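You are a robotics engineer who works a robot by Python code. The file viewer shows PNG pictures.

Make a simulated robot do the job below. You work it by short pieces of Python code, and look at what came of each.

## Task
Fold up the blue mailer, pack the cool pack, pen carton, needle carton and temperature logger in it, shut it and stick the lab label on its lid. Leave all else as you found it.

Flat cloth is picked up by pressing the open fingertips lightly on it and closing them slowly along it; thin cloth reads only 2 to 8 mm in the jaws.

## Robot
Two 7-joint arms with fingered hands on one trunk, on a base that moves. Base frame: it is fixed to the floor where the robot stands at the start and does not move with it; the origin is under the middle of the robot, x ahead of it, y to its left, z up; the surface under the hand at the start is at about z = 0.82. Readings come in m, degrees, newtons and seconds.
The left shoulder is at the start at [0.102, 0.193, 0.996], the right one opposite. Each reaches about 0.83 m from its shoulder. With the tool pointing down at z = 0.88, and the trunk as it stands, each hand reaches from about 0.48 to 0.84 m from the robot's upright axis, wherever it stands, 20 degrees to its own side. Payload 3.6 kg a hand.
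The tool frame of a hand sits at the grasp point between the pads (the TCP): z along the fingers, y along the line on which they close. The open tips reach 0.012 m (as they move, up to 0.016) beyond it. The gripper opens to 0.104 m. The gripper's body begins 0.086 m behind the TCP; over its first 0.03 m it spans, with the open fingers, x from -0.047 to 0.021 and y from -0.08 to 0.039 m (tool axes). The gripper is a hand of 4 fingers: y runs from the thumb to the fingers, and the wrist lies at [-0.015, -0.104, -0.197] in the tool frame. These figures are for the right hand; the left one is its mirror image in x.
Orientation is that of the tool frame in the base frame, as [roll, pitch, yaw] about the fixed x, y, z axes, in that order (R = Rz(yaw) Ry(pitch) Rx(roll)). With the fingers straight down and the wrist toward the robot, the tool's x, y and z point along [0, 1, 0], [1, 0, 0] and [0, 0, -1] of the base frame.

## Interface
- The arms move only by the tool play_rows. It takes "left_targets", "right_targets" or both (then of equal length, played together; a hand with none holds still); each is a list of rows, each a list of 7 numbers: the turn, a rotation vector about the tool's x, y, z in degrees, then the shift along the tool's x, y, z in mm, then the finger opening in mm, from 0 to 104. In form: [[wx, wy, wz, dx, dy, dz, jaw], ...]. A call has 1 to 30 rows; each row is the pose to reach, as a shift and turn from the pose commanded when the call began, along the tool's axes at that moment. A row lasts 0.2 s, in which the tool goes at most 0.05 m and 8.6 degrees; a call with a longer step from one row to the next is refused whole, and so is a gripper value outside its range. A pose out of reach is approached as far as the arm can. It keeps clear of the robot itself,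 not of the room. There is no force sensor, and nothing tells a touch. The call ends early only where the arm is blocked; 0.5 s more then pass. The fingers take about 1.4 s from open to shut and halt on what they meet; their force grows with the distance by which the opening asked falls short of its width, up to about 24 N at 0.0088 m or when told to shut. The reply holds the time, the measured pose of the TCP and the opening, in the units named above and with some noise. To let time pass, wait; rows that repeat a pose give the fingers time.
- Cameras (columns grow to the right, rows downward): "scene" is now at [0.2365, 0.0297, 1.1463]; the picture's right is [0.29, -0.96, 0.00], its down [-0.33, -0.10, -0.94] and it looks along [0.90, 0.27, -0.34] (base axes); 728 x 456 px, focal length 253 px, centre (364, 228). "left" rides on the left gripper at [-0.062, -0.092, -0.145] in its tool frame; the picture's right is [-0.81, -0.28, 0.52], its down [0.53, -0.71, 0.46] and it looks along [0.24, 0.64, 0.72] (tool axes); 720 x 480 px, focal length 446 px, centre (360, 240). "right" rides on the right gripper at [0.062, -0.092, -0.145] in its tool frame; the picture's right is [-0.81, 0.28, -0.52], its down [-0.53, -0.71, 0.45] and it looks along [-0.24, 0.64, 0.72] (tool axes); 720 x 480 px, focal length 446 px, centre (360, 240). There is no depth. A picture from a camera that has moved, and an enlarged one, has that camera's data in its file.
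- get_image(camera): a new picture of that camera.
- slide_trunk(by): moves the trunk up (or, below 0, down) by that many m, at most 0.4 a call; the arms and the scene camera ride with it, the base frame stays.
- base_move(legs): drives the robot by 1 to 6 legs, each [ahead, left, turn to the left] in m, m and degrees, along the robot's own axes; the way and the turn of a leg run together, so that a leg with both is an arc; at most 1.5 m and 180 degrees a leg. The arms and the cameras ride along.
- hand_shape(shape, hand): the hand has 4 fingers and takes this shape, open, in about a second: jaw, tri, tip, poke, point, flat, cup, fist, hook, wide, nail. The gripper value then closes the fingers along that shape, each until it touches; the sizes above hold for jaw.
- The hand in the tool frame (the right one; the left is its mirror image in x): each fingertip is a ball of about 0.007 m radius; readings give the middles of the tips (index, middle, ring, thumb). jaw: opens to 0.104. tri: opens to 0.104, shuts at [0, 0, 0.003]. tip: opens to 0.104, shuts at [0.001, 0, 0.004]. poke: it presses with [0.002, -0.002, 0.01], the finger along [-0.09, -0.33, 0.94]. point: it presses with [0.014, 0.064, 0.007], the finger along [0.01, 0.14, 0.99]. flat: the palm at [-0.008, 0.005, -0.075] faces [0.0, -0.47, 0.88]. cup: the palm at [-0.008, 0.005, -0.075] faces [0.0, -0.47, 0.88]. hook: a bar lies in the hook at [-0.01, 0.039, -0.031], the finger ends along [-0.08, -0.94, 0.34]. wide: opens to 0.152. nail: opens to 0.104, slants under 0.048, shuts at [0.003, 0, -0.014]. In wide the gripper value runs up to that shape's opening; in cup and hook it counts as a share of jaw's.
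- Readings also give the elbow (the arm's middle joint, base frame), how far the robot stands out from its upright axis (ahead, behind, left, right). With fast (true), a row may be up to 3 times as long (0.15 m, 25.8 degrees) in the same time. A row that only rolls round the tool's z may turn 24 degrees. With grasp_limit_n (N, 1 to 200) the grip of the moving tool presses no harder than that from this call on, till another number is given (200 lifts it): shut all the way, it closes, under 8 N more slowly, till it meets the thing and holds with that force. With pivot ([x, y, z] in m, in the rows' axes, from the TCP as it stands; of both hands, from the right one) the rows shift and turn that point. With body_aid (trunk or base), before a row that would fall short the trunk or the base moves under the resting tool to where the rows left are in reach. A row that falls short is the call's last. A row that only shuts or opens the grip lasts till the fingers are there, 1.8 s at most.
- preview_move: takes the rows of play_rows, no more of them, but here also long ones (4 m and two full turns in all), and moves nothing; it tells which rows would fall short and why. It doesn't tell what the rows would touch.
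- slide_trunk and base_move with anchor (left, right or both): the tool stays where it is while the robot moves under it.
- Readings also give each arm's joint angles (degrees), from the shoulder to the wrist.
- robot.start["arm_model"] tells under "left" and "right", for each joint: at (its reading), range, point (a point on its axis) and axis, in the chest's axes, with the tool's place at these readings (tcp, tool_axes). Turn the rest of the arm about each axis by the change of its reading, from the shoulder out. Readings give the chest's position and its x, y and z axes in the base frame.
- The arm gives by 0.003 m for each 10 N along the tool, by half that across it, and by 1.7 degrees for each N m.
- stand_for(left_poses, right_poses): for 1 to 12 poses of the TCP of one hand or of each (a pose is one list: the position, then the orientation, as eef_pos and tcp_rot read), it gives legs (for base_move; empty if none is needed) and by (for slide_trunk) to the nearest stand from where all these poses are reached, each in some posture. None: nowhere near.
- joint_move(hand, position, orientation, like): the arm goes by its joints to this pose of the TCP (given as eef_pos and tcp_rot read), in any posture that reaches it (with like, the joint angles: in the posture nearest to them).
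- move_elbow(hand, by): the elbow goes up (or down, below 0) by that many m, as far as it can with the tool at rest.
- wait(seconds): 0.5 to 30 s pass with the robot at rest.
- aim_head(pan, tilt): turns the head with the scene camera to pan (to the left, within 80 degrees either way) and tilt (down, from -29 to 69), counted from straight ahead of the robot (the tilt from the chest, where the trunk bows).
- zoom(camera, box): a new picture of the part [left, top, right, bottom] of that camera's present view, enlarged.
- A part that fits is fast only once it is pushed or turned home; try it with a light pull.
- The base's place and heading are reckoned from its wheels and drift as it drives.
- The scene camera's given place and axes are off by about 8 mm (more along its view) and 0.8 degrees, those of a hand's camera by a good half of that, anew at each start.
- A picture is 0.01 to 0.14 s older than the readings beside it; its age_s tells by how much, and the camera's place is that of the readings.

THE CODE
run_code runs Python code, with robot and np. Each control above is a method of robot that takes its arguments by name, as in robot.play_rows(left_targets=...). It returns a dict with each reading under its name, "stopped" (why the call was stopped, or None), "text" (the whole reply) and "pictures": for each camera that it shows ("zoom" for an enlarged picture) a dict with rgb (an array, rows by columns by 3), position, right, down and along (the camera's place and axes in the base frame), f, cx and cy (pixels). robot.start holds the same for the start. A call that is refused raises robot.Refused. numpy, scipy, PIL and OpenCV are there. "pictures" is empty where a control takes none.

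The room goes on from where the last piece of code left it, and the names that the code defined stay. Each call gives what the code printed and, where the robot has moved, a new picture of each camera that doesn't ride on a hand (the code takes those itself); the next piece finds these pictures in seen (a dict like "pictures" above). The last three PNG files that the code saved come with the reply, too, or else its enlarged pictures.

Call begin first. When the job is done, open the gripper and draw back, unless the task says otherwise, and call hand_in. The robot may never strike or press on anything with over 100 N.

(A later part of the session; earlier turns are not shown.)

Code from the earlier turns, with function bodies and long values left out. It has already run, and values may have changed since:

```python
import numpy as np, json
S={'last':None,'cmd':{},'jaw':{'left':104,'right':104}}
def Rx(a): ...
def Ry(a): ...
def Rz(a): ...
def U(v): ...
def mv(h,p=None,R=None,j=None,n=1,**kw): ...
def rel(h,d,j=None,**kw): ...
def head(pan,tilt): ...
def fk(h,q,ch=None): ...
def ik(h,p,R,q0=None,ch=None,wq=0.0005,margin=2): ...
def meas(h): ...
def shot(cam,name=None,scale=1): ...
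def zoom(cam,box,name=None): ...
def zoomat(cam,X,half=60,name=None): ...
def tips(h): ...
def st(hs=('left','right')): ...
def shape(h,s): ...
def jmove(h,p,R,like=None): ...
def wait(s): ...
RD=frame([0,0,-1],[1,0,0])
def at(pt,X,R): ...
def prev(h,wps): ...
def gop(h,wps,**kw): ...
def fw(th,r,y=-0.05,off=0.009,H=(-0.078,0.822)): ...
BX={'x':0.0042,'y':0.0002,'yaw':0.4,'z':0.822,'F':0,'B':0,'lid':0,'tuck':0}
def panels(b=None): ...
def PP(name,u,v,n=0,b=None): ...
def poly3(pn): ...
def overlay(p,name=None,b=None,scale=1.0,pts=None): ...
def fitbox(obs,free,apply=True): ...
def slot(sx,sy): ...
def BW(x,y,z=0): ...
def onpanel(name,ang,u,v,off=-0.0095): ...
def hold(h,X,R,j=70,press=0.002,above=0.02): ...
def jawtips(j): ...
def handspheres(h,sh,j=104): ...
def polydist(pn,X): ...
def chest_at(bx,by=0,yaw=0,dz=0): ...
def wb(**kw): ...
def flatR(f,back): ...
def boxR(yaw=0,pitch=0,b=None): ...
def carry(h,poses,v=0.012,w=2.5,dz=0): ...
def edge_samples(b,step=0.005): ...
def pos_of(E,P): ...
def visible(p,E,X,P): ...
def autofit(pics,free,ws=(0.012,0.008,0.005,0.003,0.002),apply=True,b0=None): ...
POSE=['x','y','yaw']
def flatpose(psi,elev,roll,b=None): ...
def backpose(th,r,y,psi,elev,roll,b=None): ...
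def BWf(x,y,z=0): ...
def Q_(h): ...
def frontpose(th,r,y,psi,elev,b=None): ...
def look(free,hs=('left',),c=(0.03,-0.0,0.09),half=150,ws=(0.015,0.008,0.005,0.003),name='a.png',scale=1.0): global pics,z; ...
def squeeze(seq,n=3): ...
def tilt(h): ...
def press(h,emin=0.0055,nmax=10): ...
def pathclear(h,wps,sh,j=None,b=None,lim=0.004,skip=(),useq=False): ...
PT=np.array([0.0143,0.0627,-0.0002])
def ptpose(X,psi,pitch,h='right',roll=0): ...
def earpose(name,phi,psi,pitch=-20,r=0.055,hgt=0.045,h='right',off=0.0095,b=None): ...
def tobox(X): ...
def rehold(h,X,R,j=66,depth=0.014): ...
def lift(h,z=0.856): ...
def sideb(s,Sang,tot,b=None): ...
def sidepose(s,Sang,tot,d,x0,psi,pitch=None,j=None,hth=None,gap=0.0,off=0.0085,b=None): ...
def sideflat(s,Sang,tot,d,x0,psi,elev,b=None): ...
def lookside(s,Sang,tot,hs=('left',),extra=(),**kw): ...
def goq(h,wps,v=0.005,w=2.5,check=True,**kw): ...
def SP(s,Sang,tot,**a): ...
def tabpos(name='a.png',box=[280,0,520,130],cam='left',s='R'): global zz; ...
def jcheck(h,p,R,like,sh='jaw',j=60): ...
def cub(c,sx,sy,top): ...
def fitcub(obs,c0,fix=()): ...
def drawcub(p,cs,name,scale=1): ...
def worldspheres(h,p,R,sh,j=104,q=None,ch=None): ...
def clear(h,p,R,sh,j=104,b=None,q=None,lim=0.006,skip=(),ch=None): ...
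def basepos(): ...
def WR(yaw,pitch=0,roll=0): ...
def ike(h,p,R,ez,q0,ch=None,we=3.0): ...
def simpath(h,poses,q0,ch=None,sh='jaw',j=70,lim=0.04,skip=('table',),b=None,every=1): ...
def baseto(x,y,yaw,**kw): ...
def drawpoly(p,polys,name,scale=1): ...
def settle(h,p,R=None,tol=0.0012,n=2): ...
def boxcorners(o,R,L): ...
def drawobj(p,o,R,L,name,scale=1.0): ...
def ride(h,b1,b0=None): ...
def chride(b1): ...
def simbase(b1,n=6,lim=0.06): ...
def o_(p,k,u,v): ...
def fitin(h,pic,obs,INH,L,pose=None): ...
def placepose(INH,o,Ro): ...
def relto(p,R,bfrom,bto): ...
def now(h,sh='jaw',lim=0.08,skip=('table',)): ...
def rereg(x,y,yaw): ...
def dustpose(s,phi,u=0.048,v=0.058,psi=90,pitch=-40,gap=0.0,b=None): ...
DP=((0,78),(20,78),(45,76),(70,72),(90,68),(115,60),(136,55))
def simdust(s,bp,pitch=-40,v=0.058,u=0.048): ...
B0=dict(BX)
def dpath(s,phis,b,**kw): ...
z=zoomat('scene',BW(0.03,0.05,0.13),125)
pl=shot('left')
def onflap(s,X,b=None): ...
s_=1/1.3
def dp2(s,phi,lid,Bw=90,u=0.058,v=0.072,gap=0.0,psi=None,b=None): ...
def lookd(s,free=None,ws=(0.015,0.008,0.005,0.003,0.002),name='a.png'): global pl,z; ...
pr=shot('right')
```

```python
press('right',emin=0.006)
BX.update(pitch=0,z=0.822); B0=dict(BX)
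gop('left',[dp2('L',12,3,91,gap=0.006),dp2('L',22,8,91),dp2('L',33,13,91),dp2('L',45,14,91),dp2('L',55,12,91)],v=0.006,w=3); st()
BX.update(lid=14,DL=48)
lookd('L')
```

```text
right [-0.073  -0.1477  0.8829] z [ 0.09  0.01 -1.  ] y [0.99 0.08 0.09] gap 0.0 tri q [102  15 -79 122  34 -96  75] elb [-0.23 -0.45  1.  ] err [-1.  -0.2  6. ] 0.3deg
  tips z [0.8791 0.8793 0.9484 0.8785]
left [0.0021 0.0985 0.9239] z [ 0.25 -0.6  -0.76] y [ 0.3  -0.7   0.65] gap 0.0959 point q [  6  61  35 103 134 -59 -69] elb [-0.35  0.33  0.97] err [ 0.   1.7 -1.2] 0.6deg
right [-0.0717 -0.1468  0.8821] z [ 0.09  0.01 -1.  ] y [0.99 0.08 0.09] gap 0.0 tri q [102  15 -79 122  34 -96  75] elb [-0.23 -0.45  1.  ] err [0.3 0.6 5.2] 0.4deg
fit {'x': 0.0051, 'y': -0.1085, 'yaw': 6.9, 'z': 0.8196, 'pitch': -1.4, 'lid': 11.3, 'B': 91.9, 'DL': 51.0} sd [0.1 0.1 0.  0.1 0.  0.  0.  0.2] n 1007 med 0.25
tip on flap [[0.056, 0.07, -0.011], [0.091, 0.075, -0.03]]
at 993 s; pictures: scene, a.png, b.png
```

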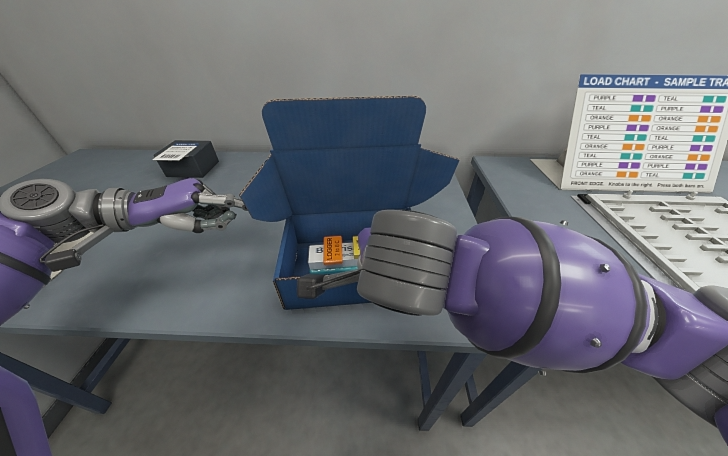

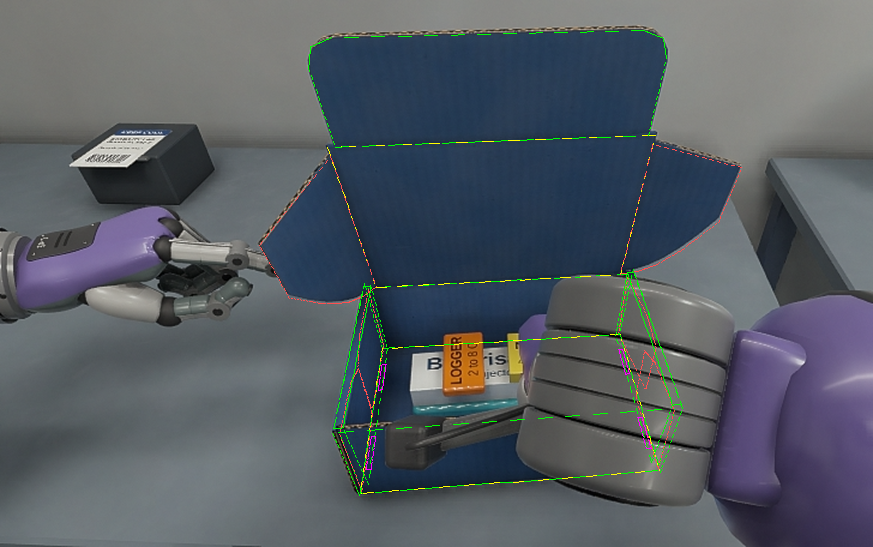

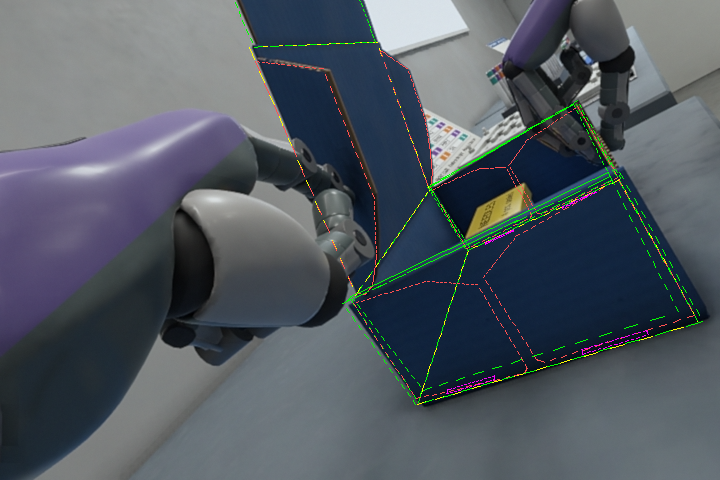

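```python
gop('left',[dp2('L',66,9,91),dp2('L',78,5,91),dp2('L',90,2,90),dp2('L',105,-1,89)],v=0.006,w=3); st()
BX.update(lid=-1,DL=102,B=89,pitch=0,z=0.821)
lookd('L')
```

```text
left [0.0021 0.0496 0.9377] z [ 0.35 -0.54 -0.76] y [ 0.42 -0.64  0.64] gap 0.0003 point q [ -2  61  37 120 120 -37 -52] elb [-0.36  0.34  0.98] err [-1.2  0.8 -0.8] 0.4deg
right [-0.0715 -0.1467  0.882 ] z [ 0.09  0.01 -1.  ] y [0.99 0.08 0.09] gap 0.0 tri q [102  15 -79 122  34 -96  75] elb [-0.23 -0.45  1.  ] err [0.5 0.7 5.1] 0.3deg
fit {'x': 0.004, 'y': -0.1081, 'yaw': 6.8, 'z': 0.8211, 'pitch': -0.4, 'lid': -2.5, 'B': 92.1, 'DL': 107.7} sd [0.1 0.1 0.  0.1 0.  0.1 0.  0.2] n 999 med 0.32
tip on flap [[0.052, 0.074, -0.01], [0.061, 0.073, -0.05]]
at 995 s; pictures: scene, a.png, b.png
```

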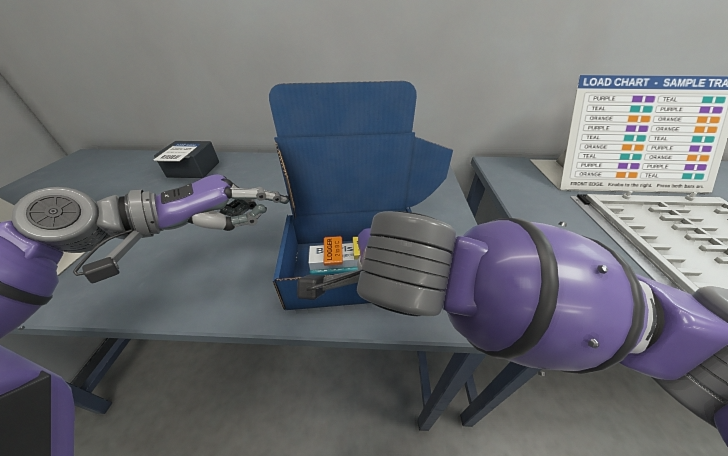

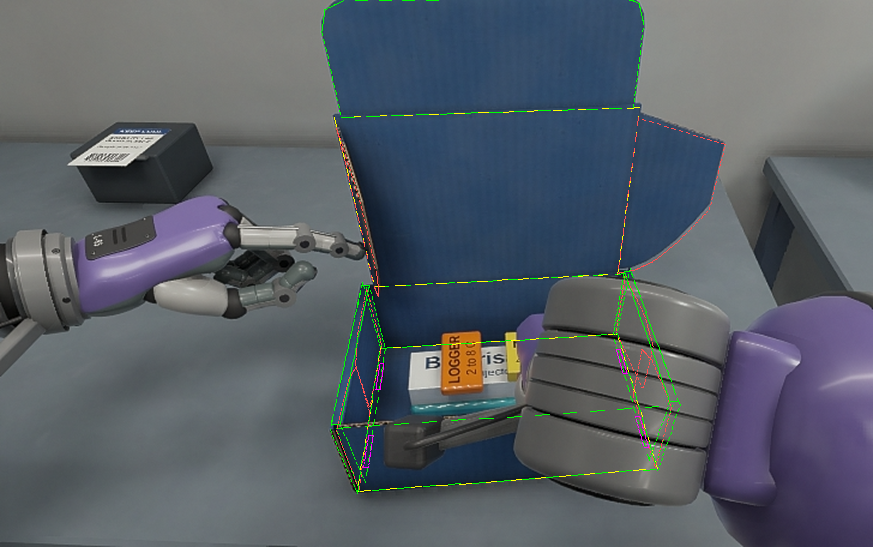

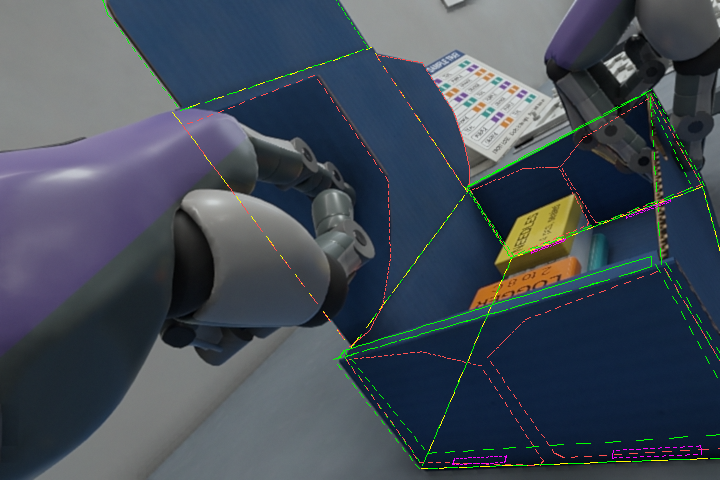

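```python
gop('left',[dp2('L',117,-3,90),dp2('L',130,-5,89)],v=0.005,w=3); st('left')
BX.update(lid=-6,DL=129,B=90)
lookd('L',name='c.png'); held=dict(BX)
gop('left',[dp2('L',110,-2,90),dp2('L',90,0,90),dp2('L',75,0,90,gap=0.005)],v=0.008,w=3)
BX.update(lid=-2,DL=90,B=90)
lookd('L')
```

```text
left [0.013  0.0255 0.9414] z [ 0.42 -0.49 -0.76] y [ 0.5  -0.58  0.65] gap 0.0962 point q [ -9  68  36 126 107 -20 -35] elb [-0.35  0.35  1.01] err [-1.2  1.   0. ] 0.4deg
fit {'x': 0.0044, 'y': -0.1094, 'yaw': 6.5, 'z': 0.8215, 'pitch': -0.7, 'lid': -4.7, 'B': 91.4, 'DL': 132.8} sd [0.1 0.1 0.  0.1 0.  0.1 0.  0.2] n 868 med 0.20
tip on flap [[0.05, 0.074, -0.009], [0.048, 0.073, -0.049]]
fit {'x': 0.0043, 'y': -0.1092, 'yaw': 6.4, 'z': 0.8208, 'pitch': -0.6, 'lid': -0.4, 'B': 90.6, 'DL': 89.3} sd [0.1 0.1 0.  0.1 0.  0.1 0.  0.2] n 1115 med 0.19
tip on flap [[0.052, 0.073, -0.029], [0.069, 0.072, -0.067]]
at 1000 s; pictures: scene, c.png, a.png, b.png
```

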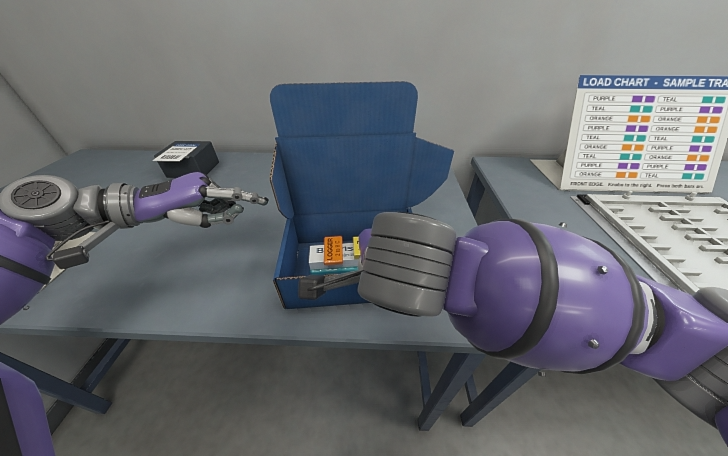

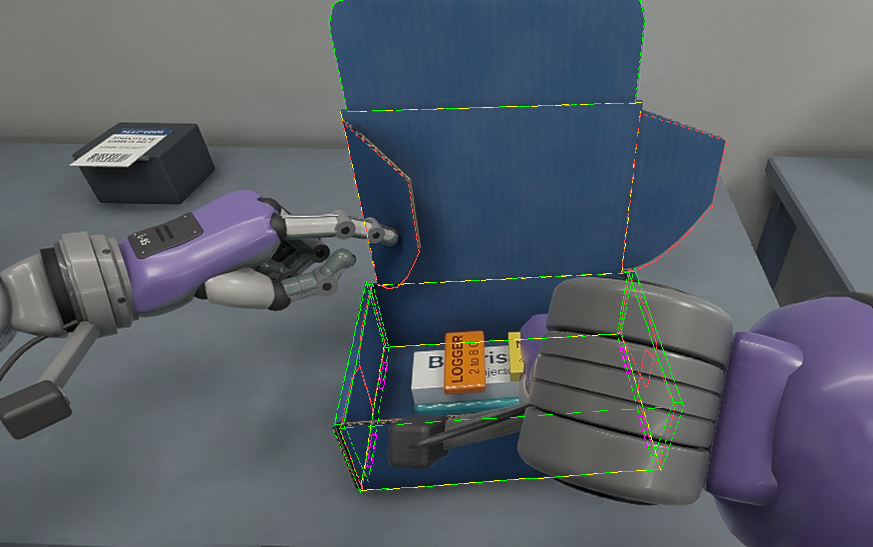

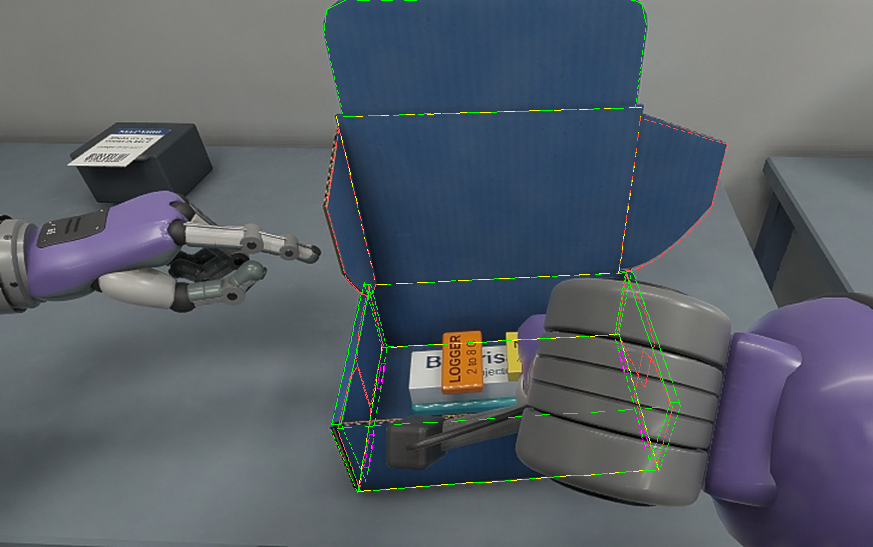

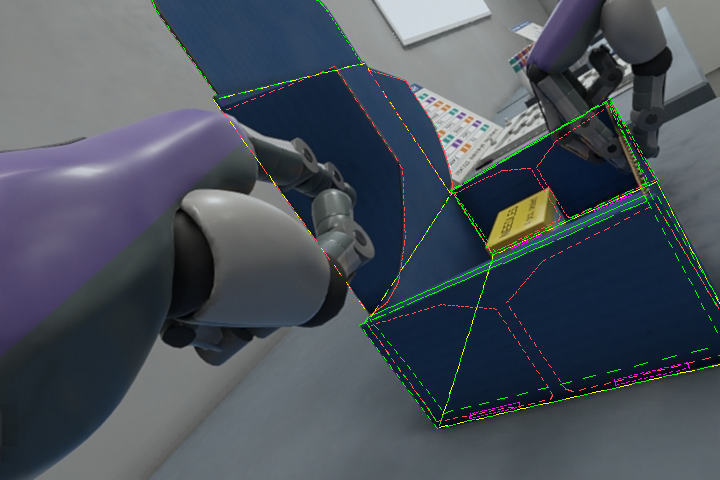

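```python
gop('left',[dp2('L',90,0,90),dp2('L',110,-2,90),dp2('L',124,-4,89),dp2('L',134,-6,89)],v=0.007,w=3); wait(0.5)
gop('left',[dp2('L',112,-2,90),dp2('L',92,0,90),dp2('L',80,0,90,gap=0.01)],v=0.008,w=3)
BX.update(DL=93); lookd('L')
gop('left',[([-0.03,0.12,0.96],WR(-40,-25),104)],v=0.02,w=5)
rel('right',[0,0,0.005]); mv('right',j=30); rel('right',[0,0,0.07],v=0.015); st()
```

```text
fit {'x': 0.0042, 'y': -0.1127, 'yaw': 4.2, 'z': 0.8206, 'pitch': -0.7, 'lid': 0.2, 'B': 89.9, 'DL': 94.9} sd [0.1 0.1 0.  0.1 0.  0.1 0.  0.2] n 1099 med 0.25
tip on flap [[0.056, 0.073, -0.039], [0.072, 0.073, -0.076]]
left [-0.03    0.1206  0.9594] z [ 0.32 -0.28 -0.9 ] y [ 0.7  -0.58  0.43] gap 0.0 point q [-22  58  67 131  96 -47 -16] elb [-0.41  0.35  1.01] err [ 0.   0.6 -0.6] 0.3deg
right [-0.0725 -0.1491  0.9518] z [ 0.09  0.   -1.  ] y [0.99 0.07 0.09] gap 0.03 tri q [ 112   13  -74  122   46 -101   76] elb [-0.21 -0.45  1.05] err [-0.5 -1.7 -0.1] 0.2deg
at 1011 s; pictures: scene, a.png, b.png
```

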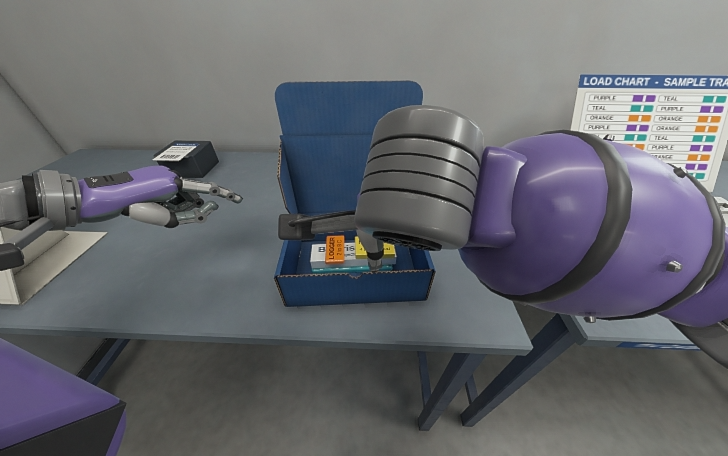

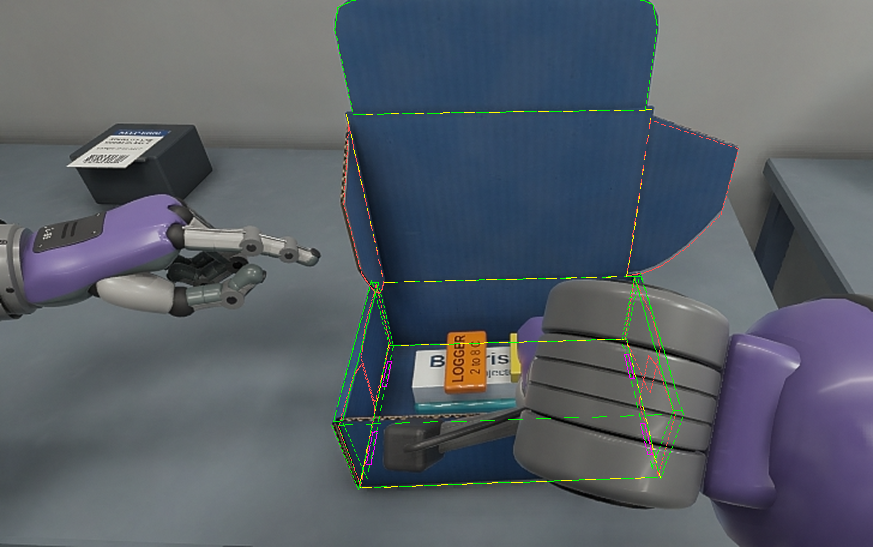

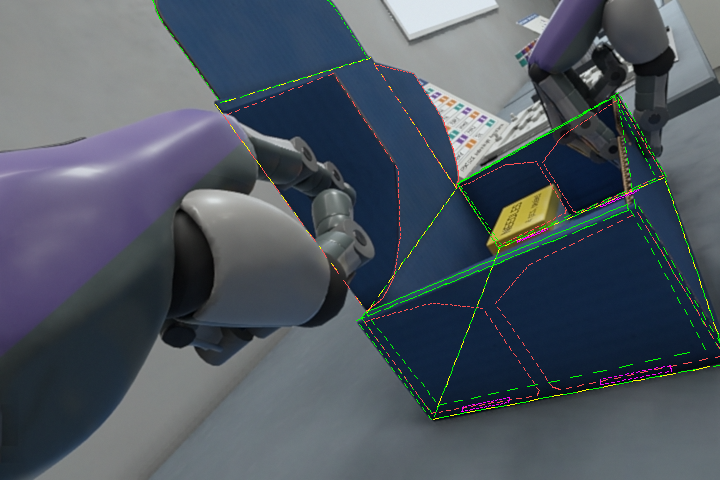

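```python
gop('right',[([-0.03,-0.27,0.97],WR(35,-12),30),([-0.01,-0.40,0.97],WR(55,-25),30)],v=0.025,w=6)
baseto(-0.52,-0.19,22,anchor='both'); st()
shape('right','point'); shape('left','tri'); mv('left',j=30); head(-12,42)
BX.update(pitch=0,z=0.822)
look(POSE+['lid','F','B','DL'],hs=('left','right'),name='a.png')
Rh=boxR(0,-5); ph=BW(-0.083,0.03,0.064)
W_=[(ph+[0.0,0.07,0.09],boxR(-15,-10),30),(ph+[0,0,0.06],Rh,30),(ph,Rh,30)]
print(prev('left',W_), pathclear('left',W_,'jaw',lim=0.008,useq=True))
```

```text
base at [-0.5171 -0.1889] 22.4602557079844  None
left [-0.0319  0.1244  0.9584] z [ 0.33 -0.26 -0.91] y [ 0.7  -0.57  0.42] gap 0.0 point q [-40 124  65 101 143 -25 -52] elb [-0.43  0.31  1.15] err [0. 0. 0.] 0.0deg
right [-0.0075 -0.3951  0.9691] z [ 0.25  0.35 -0.91] y [0.51 0.75 0.42] gap 0.03 tri q [ 89 120 -71 121 162 -30 -76] elb [-0.36 -0.64  1.18] err [0. 0. 0.] 0.0deg
right point [[0.0138, 0.065, -0.0012], [-0.01, -0.0077, -0.0518], [-0.025, -0.0108, -0.0557], [0.0179, 0.0337, -0.0268]] 0.0 
left tri [[-0.0095, 0.0587, 0.0022], [0.0092, 0.0555, 0.0041], [0.0253, -0.0067, -0.0563], [-0.0018, -0.0536, 0.0038]] 0.0977 
head [-12.0, 41.9] 
fit {'x': 0.0054, 'y': -0.1146, 'yaw': 4.6, 'lid': -1.2, 'F': 89.9, 'B': 91.1, 'DL': 94.1} sd [0.1 0.1 0.  0.1 0.1 0.  0.2] n 1710 med 0.36
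[11 rows] left hand would fall short: row 7, 8, 9, 10, 11 (row 7: joint 2 at its end (1 is at the shoulder); short by 0.005 m and 1.0 degrees; another posture of the arm reaches the last pose; with body_aid the robot looks for a place from which the rows are in reach) {}
at 1026 s; pictures: scene, a.png
```

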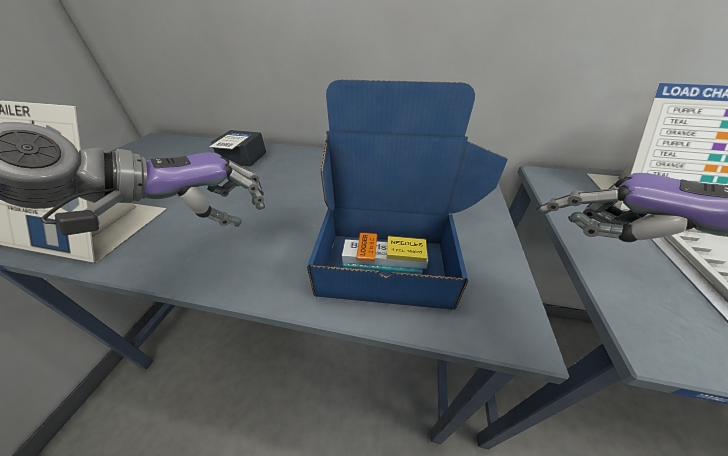

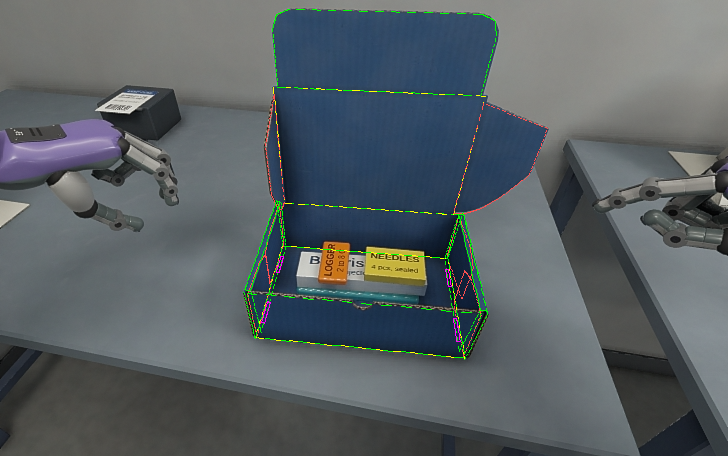

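```python
pL=np.array([-0.05,0.10,0.99]); RL=WR(-15,-10)
ql=jcheck('left',pL,RL,[95,50,-50,100,70,-75,10],j=30)
pR=np.array([0.03,-0.38,0.96]); RR=boxR(70,-35)
qr=jcheck('right',pR,RR,[40,62,10,95,130,-65,-60],sh='point')
```

```text
goal [ 99.  45. -48. 115.  66. -76.  22.] 0.0
    [-0.03  0.12  0.96] [-0.44  0.31  1.15] {}
    [-0.1   0.25  0.98] [-0.52  0.32  1.17] {}
    [-0.17  0.31  0.97] [-0.59  0.32  1.14] {}
    [-0.19  0.32  0.94] [-0.61  0.31  1.08] {}
    [-0.16  0.27  0.92] [-0.57  0.31  1.01] {}
    [-0.1   0.19  0.94] [-0.49  0.31  0.99] {}
    [-0.05  0.1   0.99] [-0.39  0.29  1.03] {}
goal [ 21.  58.  39.  99. 121. -77. -57.] 0.0
    [-0.01 -0.4   0.97] [-0.36 -0.64  1.18] {}
    [ 0.   -0.33  0.98] [-0.3  -0.64  1.17] {}
    [ 0.   -0.29  0.99] [-0.25 -0.63  1.14] {}
    [ 0.01 -0.26  1.  ] [-0.22 -0.62  1.1 ] {}
    [ 0.02 -0.27  1.  ] [-0.22 -0.61  1.05] {}
    [ 0.03 -0.31  0.99] [-0.23 -0.6   1.  ] {}
    [ 0.03 -0.38  0.96] [-0.27 -0.6   0.95] {}
at 1026 s; pictures: none, as the robot has not moved
```

```python
jmove('left',pL,RL,ql)
gop('right',[([-0.01,-0.46,0.98],None,None)],v=0.03)
jmove('right',pR+[0,-0.06,0.01],RR,qr); st()
W_=[(ph+[0.0,0.05,0.09],boxR(-10,-8),30),(ph+[0,0,0.06],Rh,30),(ph,Rh,30)]
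print(prev('left',W_), pathclear('left',W_,'jaw',lim=0.008,useq=True))
gop('left',W_[:2],v=0.02,w=6); settle('left',W_[1][0]); rel('left',[0,0,-0.06],v=0.012); settle('left',ph); st('left'); print(tobox(tips('left')))
p0,R0_=dustpose('R',0,u=0.058,v=0.072,psi=80,gap=0.018); Qb=Rz(BX['yaw'])
W_=[(p0+Qb@[-0.06,-0.045,0.0],R0_,104),(p0+Qb@[0,-0.04,0],R0_,104),(p0,R0_,104)]
print(prev('right',W_), pathclear('right',W_,'point',lim=0.02,useq=True))
```

```text
jmove  None
jmove  None
left [-0.0484  0.1017  0.9899] z [ 0.17 -0.05 -0.98] y [ 0.95 -0.25  0.18] gap 0.0307 tri q [ 98  44 -46 115  65 -77  22] elb [-0.39  0.29  1.03] err [-0.2  0.2 -0.1] 0.0deg
right [ 0.0302 -0.4411  0.9697] z [ 0.15  0.55 -0.82] y [0.22 0.79 0.57] gap 0.0961 point q [  8  64  47  89 132 -80 -66] elb [-0.28 -0.62  0.99] err [0. 0. 0.] 0.0deg
[9 rows] every row is in reach {}
left [-0.08   -0.0909  0.8864] z [ 0.08  0.01 -1.  ] y [0.99 0.07 0.08] gap 0.0307 tri q [102  17 -78 124  34 -98  75] elb [-0.27  0.19  1.  ] err [-2.4 -1.  -0.5] 0.4deg
[[-0.0619  0.0212  0.063 ]
 [-0.0607  0.0393  0.0621]
 [-0.0945  0.0556  0.1176]
 [-0.1051  0.0301  0.0594]]
[8 rows] every row is in reach {'DR:indextip': (17, 17), 'DR:index': (14, 17), 'DR:thumbtip': (18, 17)}
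at 1041 s; pictures: scene
```

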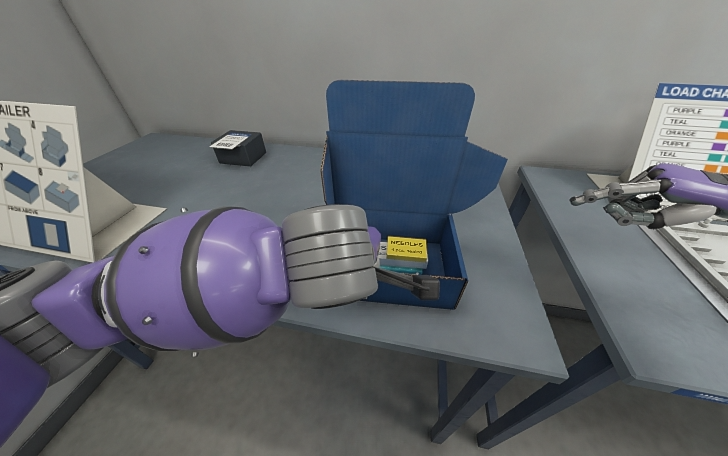

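```python
gop('right',W_[:2],v=0.02,w=5); gop('right',W_[2:],v=0.015); settle('right',p0); st('right')
mv('left',j=0,grasp_limit_n=22); press('left',emin=0.0055)
lookd('R',free=POSE+['lid','B','DR'],ws=(0.006,0.004,0.002),name='c.png'); B0=dict(BX)
gop('right',[dp2('R',0,-1,91),dp2('R',12,3,91),dp2('R',22,8,91),dp2('R',33,13,91),dp2('R',45,14,91),dp2('R',55,12,91)],v=0.006,w=3); st()
BX.update(lid=12,DR=51)
lookd('R')
```

```text
right [ 0.1351 -0.327   0.9364] z [ 0.06  0.64 -0.76] y [0.07 0.76 0.65] gap 0.0961 point q [ 68  57 -10  62 128 -83 -77] elb [-0.16 -0.53  0.98] err [-0.9  0.9  0.4] 0.2deg
left [-0.0798 -0.0906  0.8846] z [ 0.09  0.01 -1.  ] y [0.99 0.07 0.09] gap 0.0024 tri q [102  17 -78 124  34 -98  76] elb [-0.28  0.19  1.  ] err [-2.2 -0.7  5.7] 0.5deg
  tips z [0.8823 0.8816 0.9502 0.8824]
fit {'x': 0.0044, 'y': -0.1153, 'yaw': 4.8, 'lid': -1.4, 'B': 92.2, 'DR': 0.6} sd [0.1 0.1 0.  0.1 0.  0.2] n 902 med 0.27
tip on flap [[0.057, 0.071, -0.029], [0.097, 0.07, -0.018]]
left [-0.0801 -0.0908  0.8843] z [ 0.09  0.01 -1.  ] y [0.99 0.07 0.09] gap 0.0023 tri q [102  17 -78 124  34 -98  76] elb [-0.28  0.19  1.  ] err [-2.5 -0.9  5.4] 0.4deg
right [ 0.046  -0.3166  0.9281] z [ 0.12  0.64 -0.76] y [0.15 0.75 0.65] gap 0.0961 point q [ 22  66  18  97 137 -61 -72] elb [-0.25 -0.6   0.98] err [1.3 0.2 3. ] 0.4deg
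fit {'x': 0.0043, 'y': -0.1163, 'yaw': 4.2, 'z': 0.8215, 'pitch': 0.2, 'lid': 13.2, 'B': 92.7, 'DR': 50.6} sd [0.1 0.1 0.  0.1 0.  0.  0.  0.2] n 989 med 0.33
tip on flap [[0.051, 0.075, -0.01], [0.085, 0.08, -0.031]]
at 1053 s; pictures: scene, c.png, a.png, b.png
```

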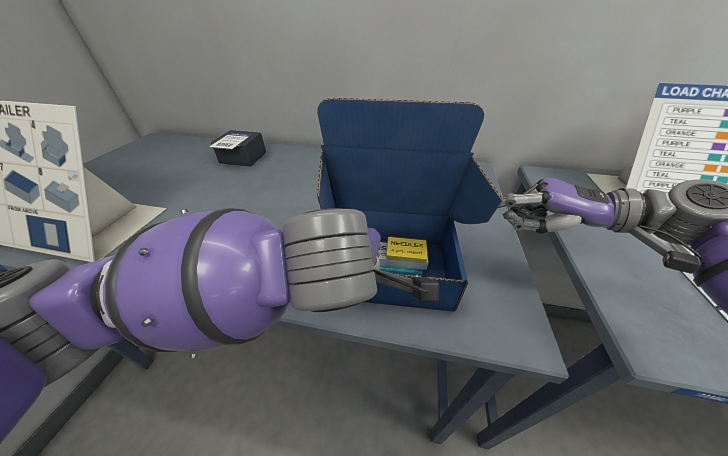

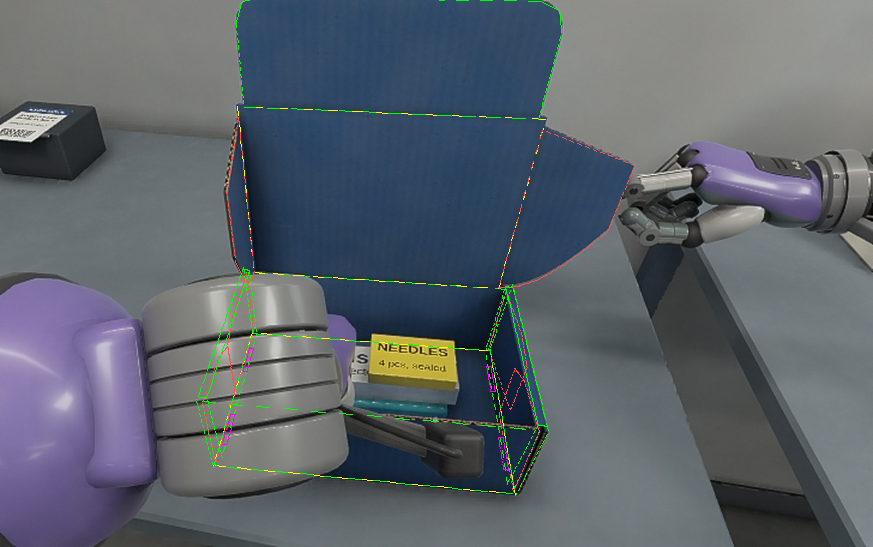

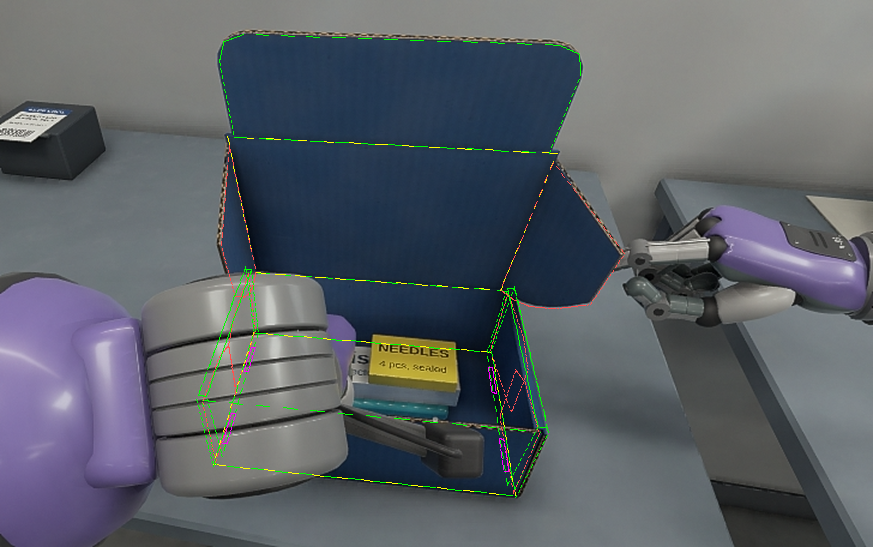

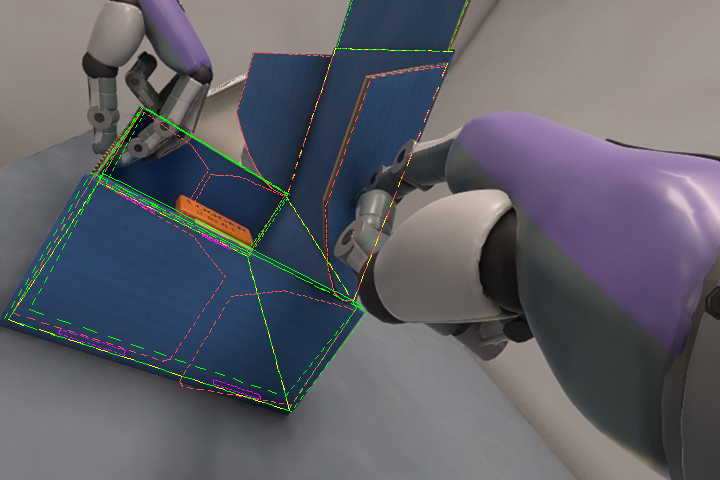

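```python
B0.update(x=BX['x'],y=BX['y'],yaw=BX['yaw'])
gop('right',[dp2('R',66,9,91),dp2('R',78,5,91),dp2('R',90,2,90),dp2('R',105,-1,89),dp2('R',117,-3,90),dp2('R',131,-5,89)],v=0.006,w=3); st()
BX.update(lid=-5,DR=133,B=91,pitch=0,z=0.821)
lookd('R',name='c.png')
gop('right',[dp2('R',110,-2,90),dp2('R',90,0,90),dp2('R',78,0,90,gap=0.005)],v=0.008,w=3)
BX.update(lid=-1,DR=91,B=90)
lookd('R')
```

```text
left [-0.0794 -0.0906  0.8842] z [ 0.09  0.01 -1.  ] y [0.99 0.08 0.09] gap 0.0022 tri q [102  17 -78 124  34 -98  76] elb [-0.28  0.19  1.  ] err [-1.8 -0.7  5.3] 0.3deg
right [ 0.0385 -0.2426  0.9435] z [ 0.32  0.57 -0.76] y [0.38 0.66 0.65] gap 0.0 point q [  4  74  22 122 116 -19 -43] elb [-0.27 -0.62  1.02] err [-1.7  1.5  2.2] 0.6deg
fit {'x': 0.0048, 'y': -0.1169, 'yaw': 4.8, 'z': 0.8208, 'pitch': -0.5, 'lid': -3.9, 'B': 91.0, 'DR': 137.0} sd [0.1 0.1 0.  0.1 0.  0.1 0.  0.2] n 837 med 0.17
tip on flap [[0.054, 0.077, -0.01], [0.049, 0.076, -0.051]]
fit {'x': 0.0032, 'y': -0.1166, 'yaw': 4.6, 'z': 0.822, 'pitch': 0.4, 'lid': 0.2, 'B': 91.1, 'DR': 92.5} sd [0.1 0.1 0.  0.1 0.  0.1 0.  0.2] n 1032 med 0.23
tip on flap [[0.051, 0.074, -0.025], [0.067, 0.074, -0.064]]
at 1059 s; pictures: scene, c.png, a.png, b.png
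```

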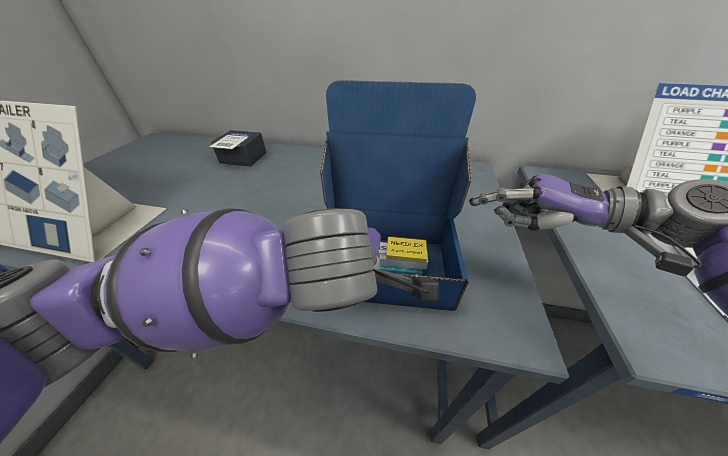

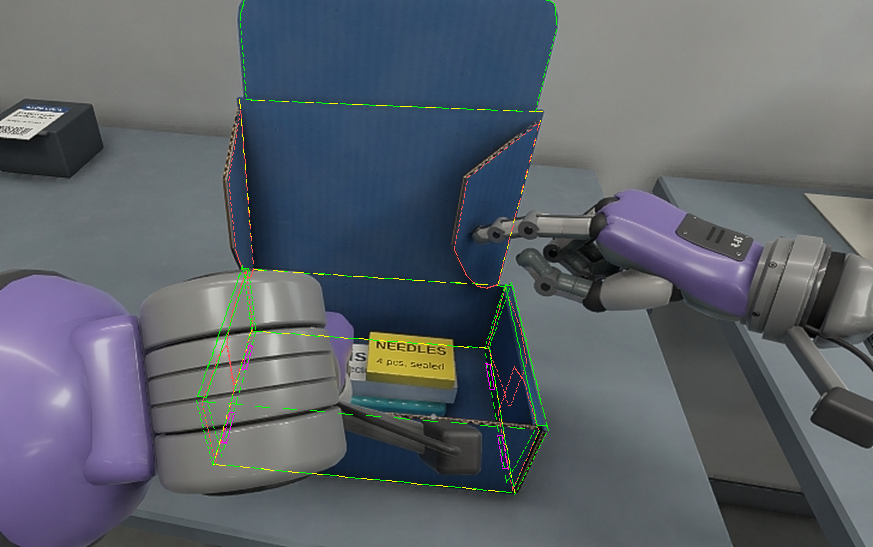

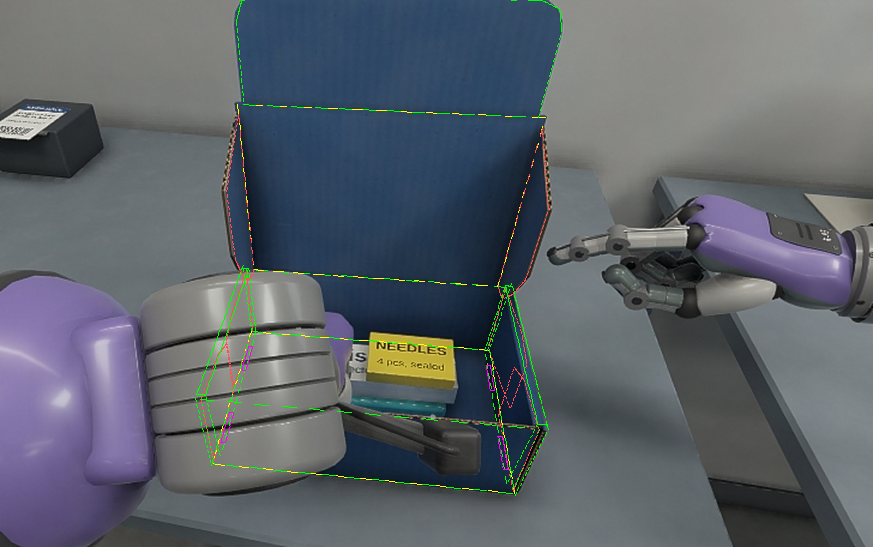

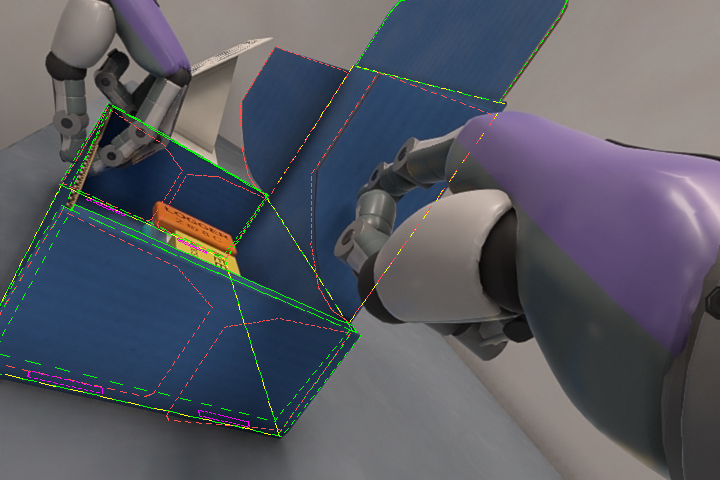

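```python
gop('right',[([0.0,-0.47,1.0],WR(55,-25),104)],v=0.025,w=5); st('right')
e=meas('left')[0][2]-S['cmd']['left'][0][2]; rel('left',[0,0,e+0.0005],v=0.003); st('left')
BX.update(pitch=0,z=0.822)
carry('left',[(0.012,-0.135,16),(0.035,-0.15,30)],v=0.006,w=1.5); st('left')
mv('left',j=30); rel('left',[0,0,0.07],v=0.015)
gop('left',[([-0.08,0.02,0.98],WR(-10,-10),30)],v=0.025,w=6); st('left')
look(POSE,hs=('left','right'),name='a.png',ws=(0.03,0.02,0.012,0.008,0.005,0.003),scale=1.3)
```

```text
right [-0.0013 -0.4685  1.0001] z [ 0.24  0.35 -0.91] y [0.52 0.75 0.42] gap 0.096 point q [ -8  58  72 108 115 -74 -40] elb [-0.34 -0.63  0.99] err [-1.3  1.5  0.1] 0.3deg
left [-0.0786 -0.0904  0.8835] z [ 0.08  0.01 -1.  ] y [0.99 0.08 0.08] gap 0.0022 tri q [102  17 -78 124  34 -98  76] elb [-0.28  0.19  1.  ] err [-1.  -0.5 -1.4] 0.3deg
left [-0.0519 -0.1612  0.8843] z [ 0.07  0.05 -1.  ] y [0.87 0.49 0.09] gap 0.0021 tri q [ 116   -6  -91  102   44 -108  108] elb [-0.21  0.08  1.07] err [-2.5 -0.6 -0.6] 0.5deg
left [-0.0819  0.0179  0.9805] z [ 0.17 -0.03 -0.98] y [ 0.97 -0.18  0.18] gap 0.0313 tri q [131  46 -91 129  59 -63  60] elb [-0.38  0.29  1.15] err [-1.9 -2.1  0.5] 0.4deg
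fit {'x': 0.0334, 'y': -0.1591, 'yaw': 22.1} sd [0.1 0.1 0. ] n 1704 med 0.56
at 1071 s; pictures: scene, a.png
```

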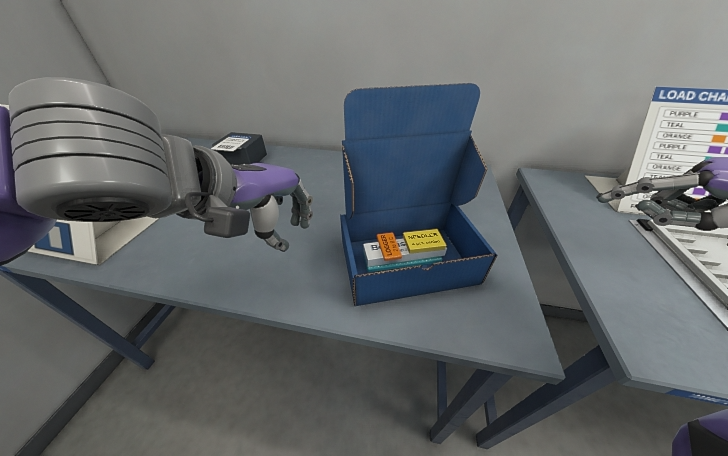

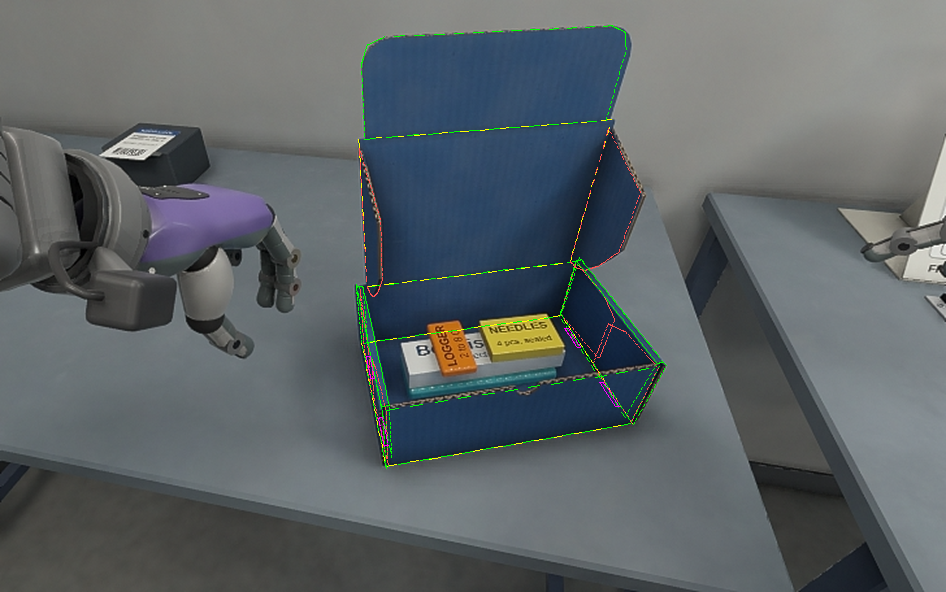

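```python
look(POSE+['lid','F','B','DL','DR'],hs=('left','right'),name=None,ws=(0.008,0.005,0.003))
src='''
def tuckpinch(th,lid=0,u=0.055,y=0.02,pitch=None,b=None,Bw=90):
    bb=dict(b or BX); bb.update(tuck=th,lid=lid,B=Bw)
    pitch=np.interp(th+lid,[0,100],[-10,-85]) if pitch is None else pitch
    R=boxR(0,pitch,bb); return at([0,0,0.0035],PP('tuck',u,y,0,bb),R),R,bb
def lidgrip(lid,th,u=0.05,a=0.04,y=0.05,b=None,Bw=90,gt=0.0,gf=0.0):
    bb=dict(b or BX); bb.update(tuck=th,lid=lid,B=Bw)
    T=PP('tuck',u,y,-0.008-gt,bb); F=PP('lid',0.159-a,y,-0.008-gf,bb); d=F-T; Lg=np.linalg.norm(d)
    pitch=-np.degrees(np.arcsin(d[2]/Lg))+np.degrees(0.0012/Lg)*-1; R=boxR(0,pitch,bb)
    return at([0,0,0.0034],(T+F)/2,R),R,(Lg-0.0155)*1000,bb
def blockpose(gap=0.0,y=0.07,zz=0.055,psi=-98,pitch=-28,roll=0,b=None):
    bb=b or BX; X=np.array([bb['x'],bb['y'],0.822])+Rz(bb['yaw'])@[0.0815+0.008+gap,y,zz]
    R=Rz(bb['yaw']+psi)@Rx(roll)@Ry(pitch)@RD
    return at(PT*[-1,1,1],X,R),R
'''
open('lib11.py','a').write(src); exec(src)
def show(h,p_,R_,q,ch,sh,j,bb,tag,skip=(),lim=0.012):
    q,ep,er=ik(h,p_,R_,q,ch); pts=fk(h,q,ch)[2]
    print(tag,p_.round(3),q.round().astype(int),'e%.0f'%ep,'el',pts[3].round(2),'wr',pts[5].round(2),'d%.2f'%np.linalg.norm(pts[5]-pts[1]),dict(list(clear(h,p_,R_,sh,j,b=bb,q=q,ch=ch,lim=lim,skip=skip).items())[:5])); return q
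ch=chest_at(-0.53,-0.12,-3,dz=0.02)
for psi,roll in ((-98,0),(-98,-15),(-90,-20),(-105,0)):
    show('left',*blockpose(psi=psi,roll=roll),[40,62,10,90,125,-70,-60],ch,'point',104,BX,'block %d %d'%(psi,roll))
q=np.array([110,25,-60,70,40,-100,50])
for th in (0,20,40,60,80,100):
    p_,R_,bb=tuckpinch(th,lid=-th*0.05); q=show('right',p_,R_,q,ch,'jaw',0,bb,'pinch %d'%th,skip=('tuck',))
q=np.array([110,25,-60,70,40,-100,50])
for lid,th,a in ((0,70,0.012),(10,90,0.016),(25,100,0.025),(40,104,0.035),(58,105,0.045),(66,105,0.05)):
    p_,R_,j,bb=lidgrip(lid,th,a=a); q=show('right',p_,R_,q,ch,'jaw',j,bb,'grip %d j%.0f p%.0f'%(lid,j,-np.degrees(np.arcsin(R_[2,1]))),lim=0.006)
```

```text
fit {'x': 0.0332, 'y': -0.1592, 'yaw': 22.0, 'lid': -0.1, 'F': 90.1, 'B': 91.4, 'DL': 94.0, 'DR': 91.3} sd [0.1 0.1 0.  0.1 0.1 0.  0.2 0.2] n 1708 med 0.47
block -98 0 [ 0.09  -0.004  0.847] [ 74  27 -23  57  98 -74 -77] e0 el [-0.23  0.19  0.97] wr [0.06 0.18 0.97] d0.56 {'SL:thumb': -4, 'B:thumb': -1, 'eBL:thumb': -1, 'B:indextip': 0, 'B:thumbtip': 0}
block -98 -15 [ 0.082 -0.006  0.845] [ 80  24 -24  42  99 -83 -72] e0 el [-0.2   0.17  0.99] wr [0.08 0.19 0.96] d0.58 {'SL:thumb': -4, 'B:thumb': -1, 'eBL:thumb': -1, 'B:indextip': 1, 'IL:thumb': 3}
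block -90 -20 [ 0.072 -0.008  0.844] [ 72  27 -23  56 100 -75 -58] e0 el [-0.23  0.19  0.97] wr [0.06 0.18 0.96] d0.56 {'SL:thumb': -9, 'B:thumb': -8, 'eBL:thumb': -8, 'IL:thumb': -4, 'B:thumbtip': -1}
block -105 0 [ 0.097 -0.004  0.847] [ 82  23 -24  41  98 -83 -88] e0 el [-0.2   0.17  1.  ] wr [0.09 0.18 0.97] d0.58 {'B:indextip': 0, 'B:index': 2, 'SL:thumb': 3, 'lid:index': 5, 'B:thumb': 5}
pinch 0 [ 0.101 -0.11   1.122] [114  12 -54  81  51 -84  32] e0 el [-0.17 -0.38  1.15] wr [-0.02 -0.18  1.3 ] d0.49 {}
pinch 20 [ 0.086 -0.116  1.119] [106  20 -53 100  39 -77  40] e0 el [-0.18 -0.42  1.1 ] wr [-0.07 -0.2   1.26] d0.43 {}
pinch 40 [ 0.073 -0.121  1.11 ] [ 95  25 -53 113  23 -68  47] e0 el [-0.21 -0.44  1.05] wr [-0.11 -0.21  1.2 ] d0.38 {}
pinch 60 [ 0.064 -0.125  1.096] [ 82  28 -51 120   1 -56  52] e0 el [-0.24 -0.45  1.  ] wr [-0.13 -0.22  1.13] d0.35 {}
pinch 80 [ 0.059 -0.127  1.078] [ 66  25 -46 119 -24 -38  59] e0 el [-0.29 -0.44  0.93] wr [-0.14 -0.22  1.06] d0.36 {}
pinch 100 [ 0.06  -0.127  1.059] [ 44   4 -25 109 -42  -5  51] e0 el [-0.37 -0.33  0.86] wr [-0.13 -0.22  0.99] d0.39 {}
grip 0 j48 p34 [ 0.075 -0.088  1.073] [133 -18 -84  11  90 -96   5] e14 el [-0.19 -0.21  1.23] wr [ 0.07 -0.1   1.29] d0.60 {'lid:middletip': -2, 'lid:indextip': -2, 'tuck:thumbtip': -1, 'lid:ringtip': 1, 'tuck:ringtip': 5}
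grip 10 j47 p11 [ 0.047 -0.1    1.057] [133 -21 -90   4  97 -90   0] e40 el [-0.19 -0.19  1.22] wr [ 0.08 -0.11  1.29] d0.60 {'lid:middletip': -2, 'lid:indextip': -2, 'tuck:thumbtip': -1, 'lid:ringtip': 1}
grip 25 j48 p-4 [ 0.015 -0.113  1.032] [131 -21 -89   4  96 -87  -2] e83 el [-0.19 -0.19  1.21] wr [ 0.08 -0.11  1.27] d0.60 {'lid:middletip': -2, 'lid:indextip': -2, 'tuck:thumbtip': -2, 'lid:ringtip': 1, 'tuck:thumb': 6}
grip 40 j51 p-13 [-0.009 -0.122  1.001] [127 -21 -57   4  63 -85  -4] e113 el [-0.19 -0.2   1.21] wr [ 0.09 -0.11  1.24] d0.60 {'lid:middletip': -2, 'tuck:thumbtip': -2, 'lid:indextip': -2, 'lid:ringtip': 1, 'tuck:thumb': 5}
grip 58 j55 p-25 [-0.027 -0.13   0.961] [120 -20 -18   4  28 -79 -11] e143 el [-0.18 -0.22  1.19] wr [ 0.1  -0.14  1.19] d0.60 {'lid:middletip': -2, 'tuck:thumbtip': -2, 'lid:indextip': -2, 'lid:ringtip': 1, 'tuck:thumb': 3}
grip 66 j58 p-29 [-0.031 -0.131  0.942] [117 -17   5   4  13 -75 -20] e153 el [-0.17 -0.24  1.17] wr [ 0.11 -0.17  1.15] d0.60 {'tuck:thumbtip': -2, 'lid:middletip': -2, 'lid:indextip': -2, 'lid:ringtip': 2, 'tuck:thumb': 3}
at 1071 s; pictures: 1564_zoom.png
```

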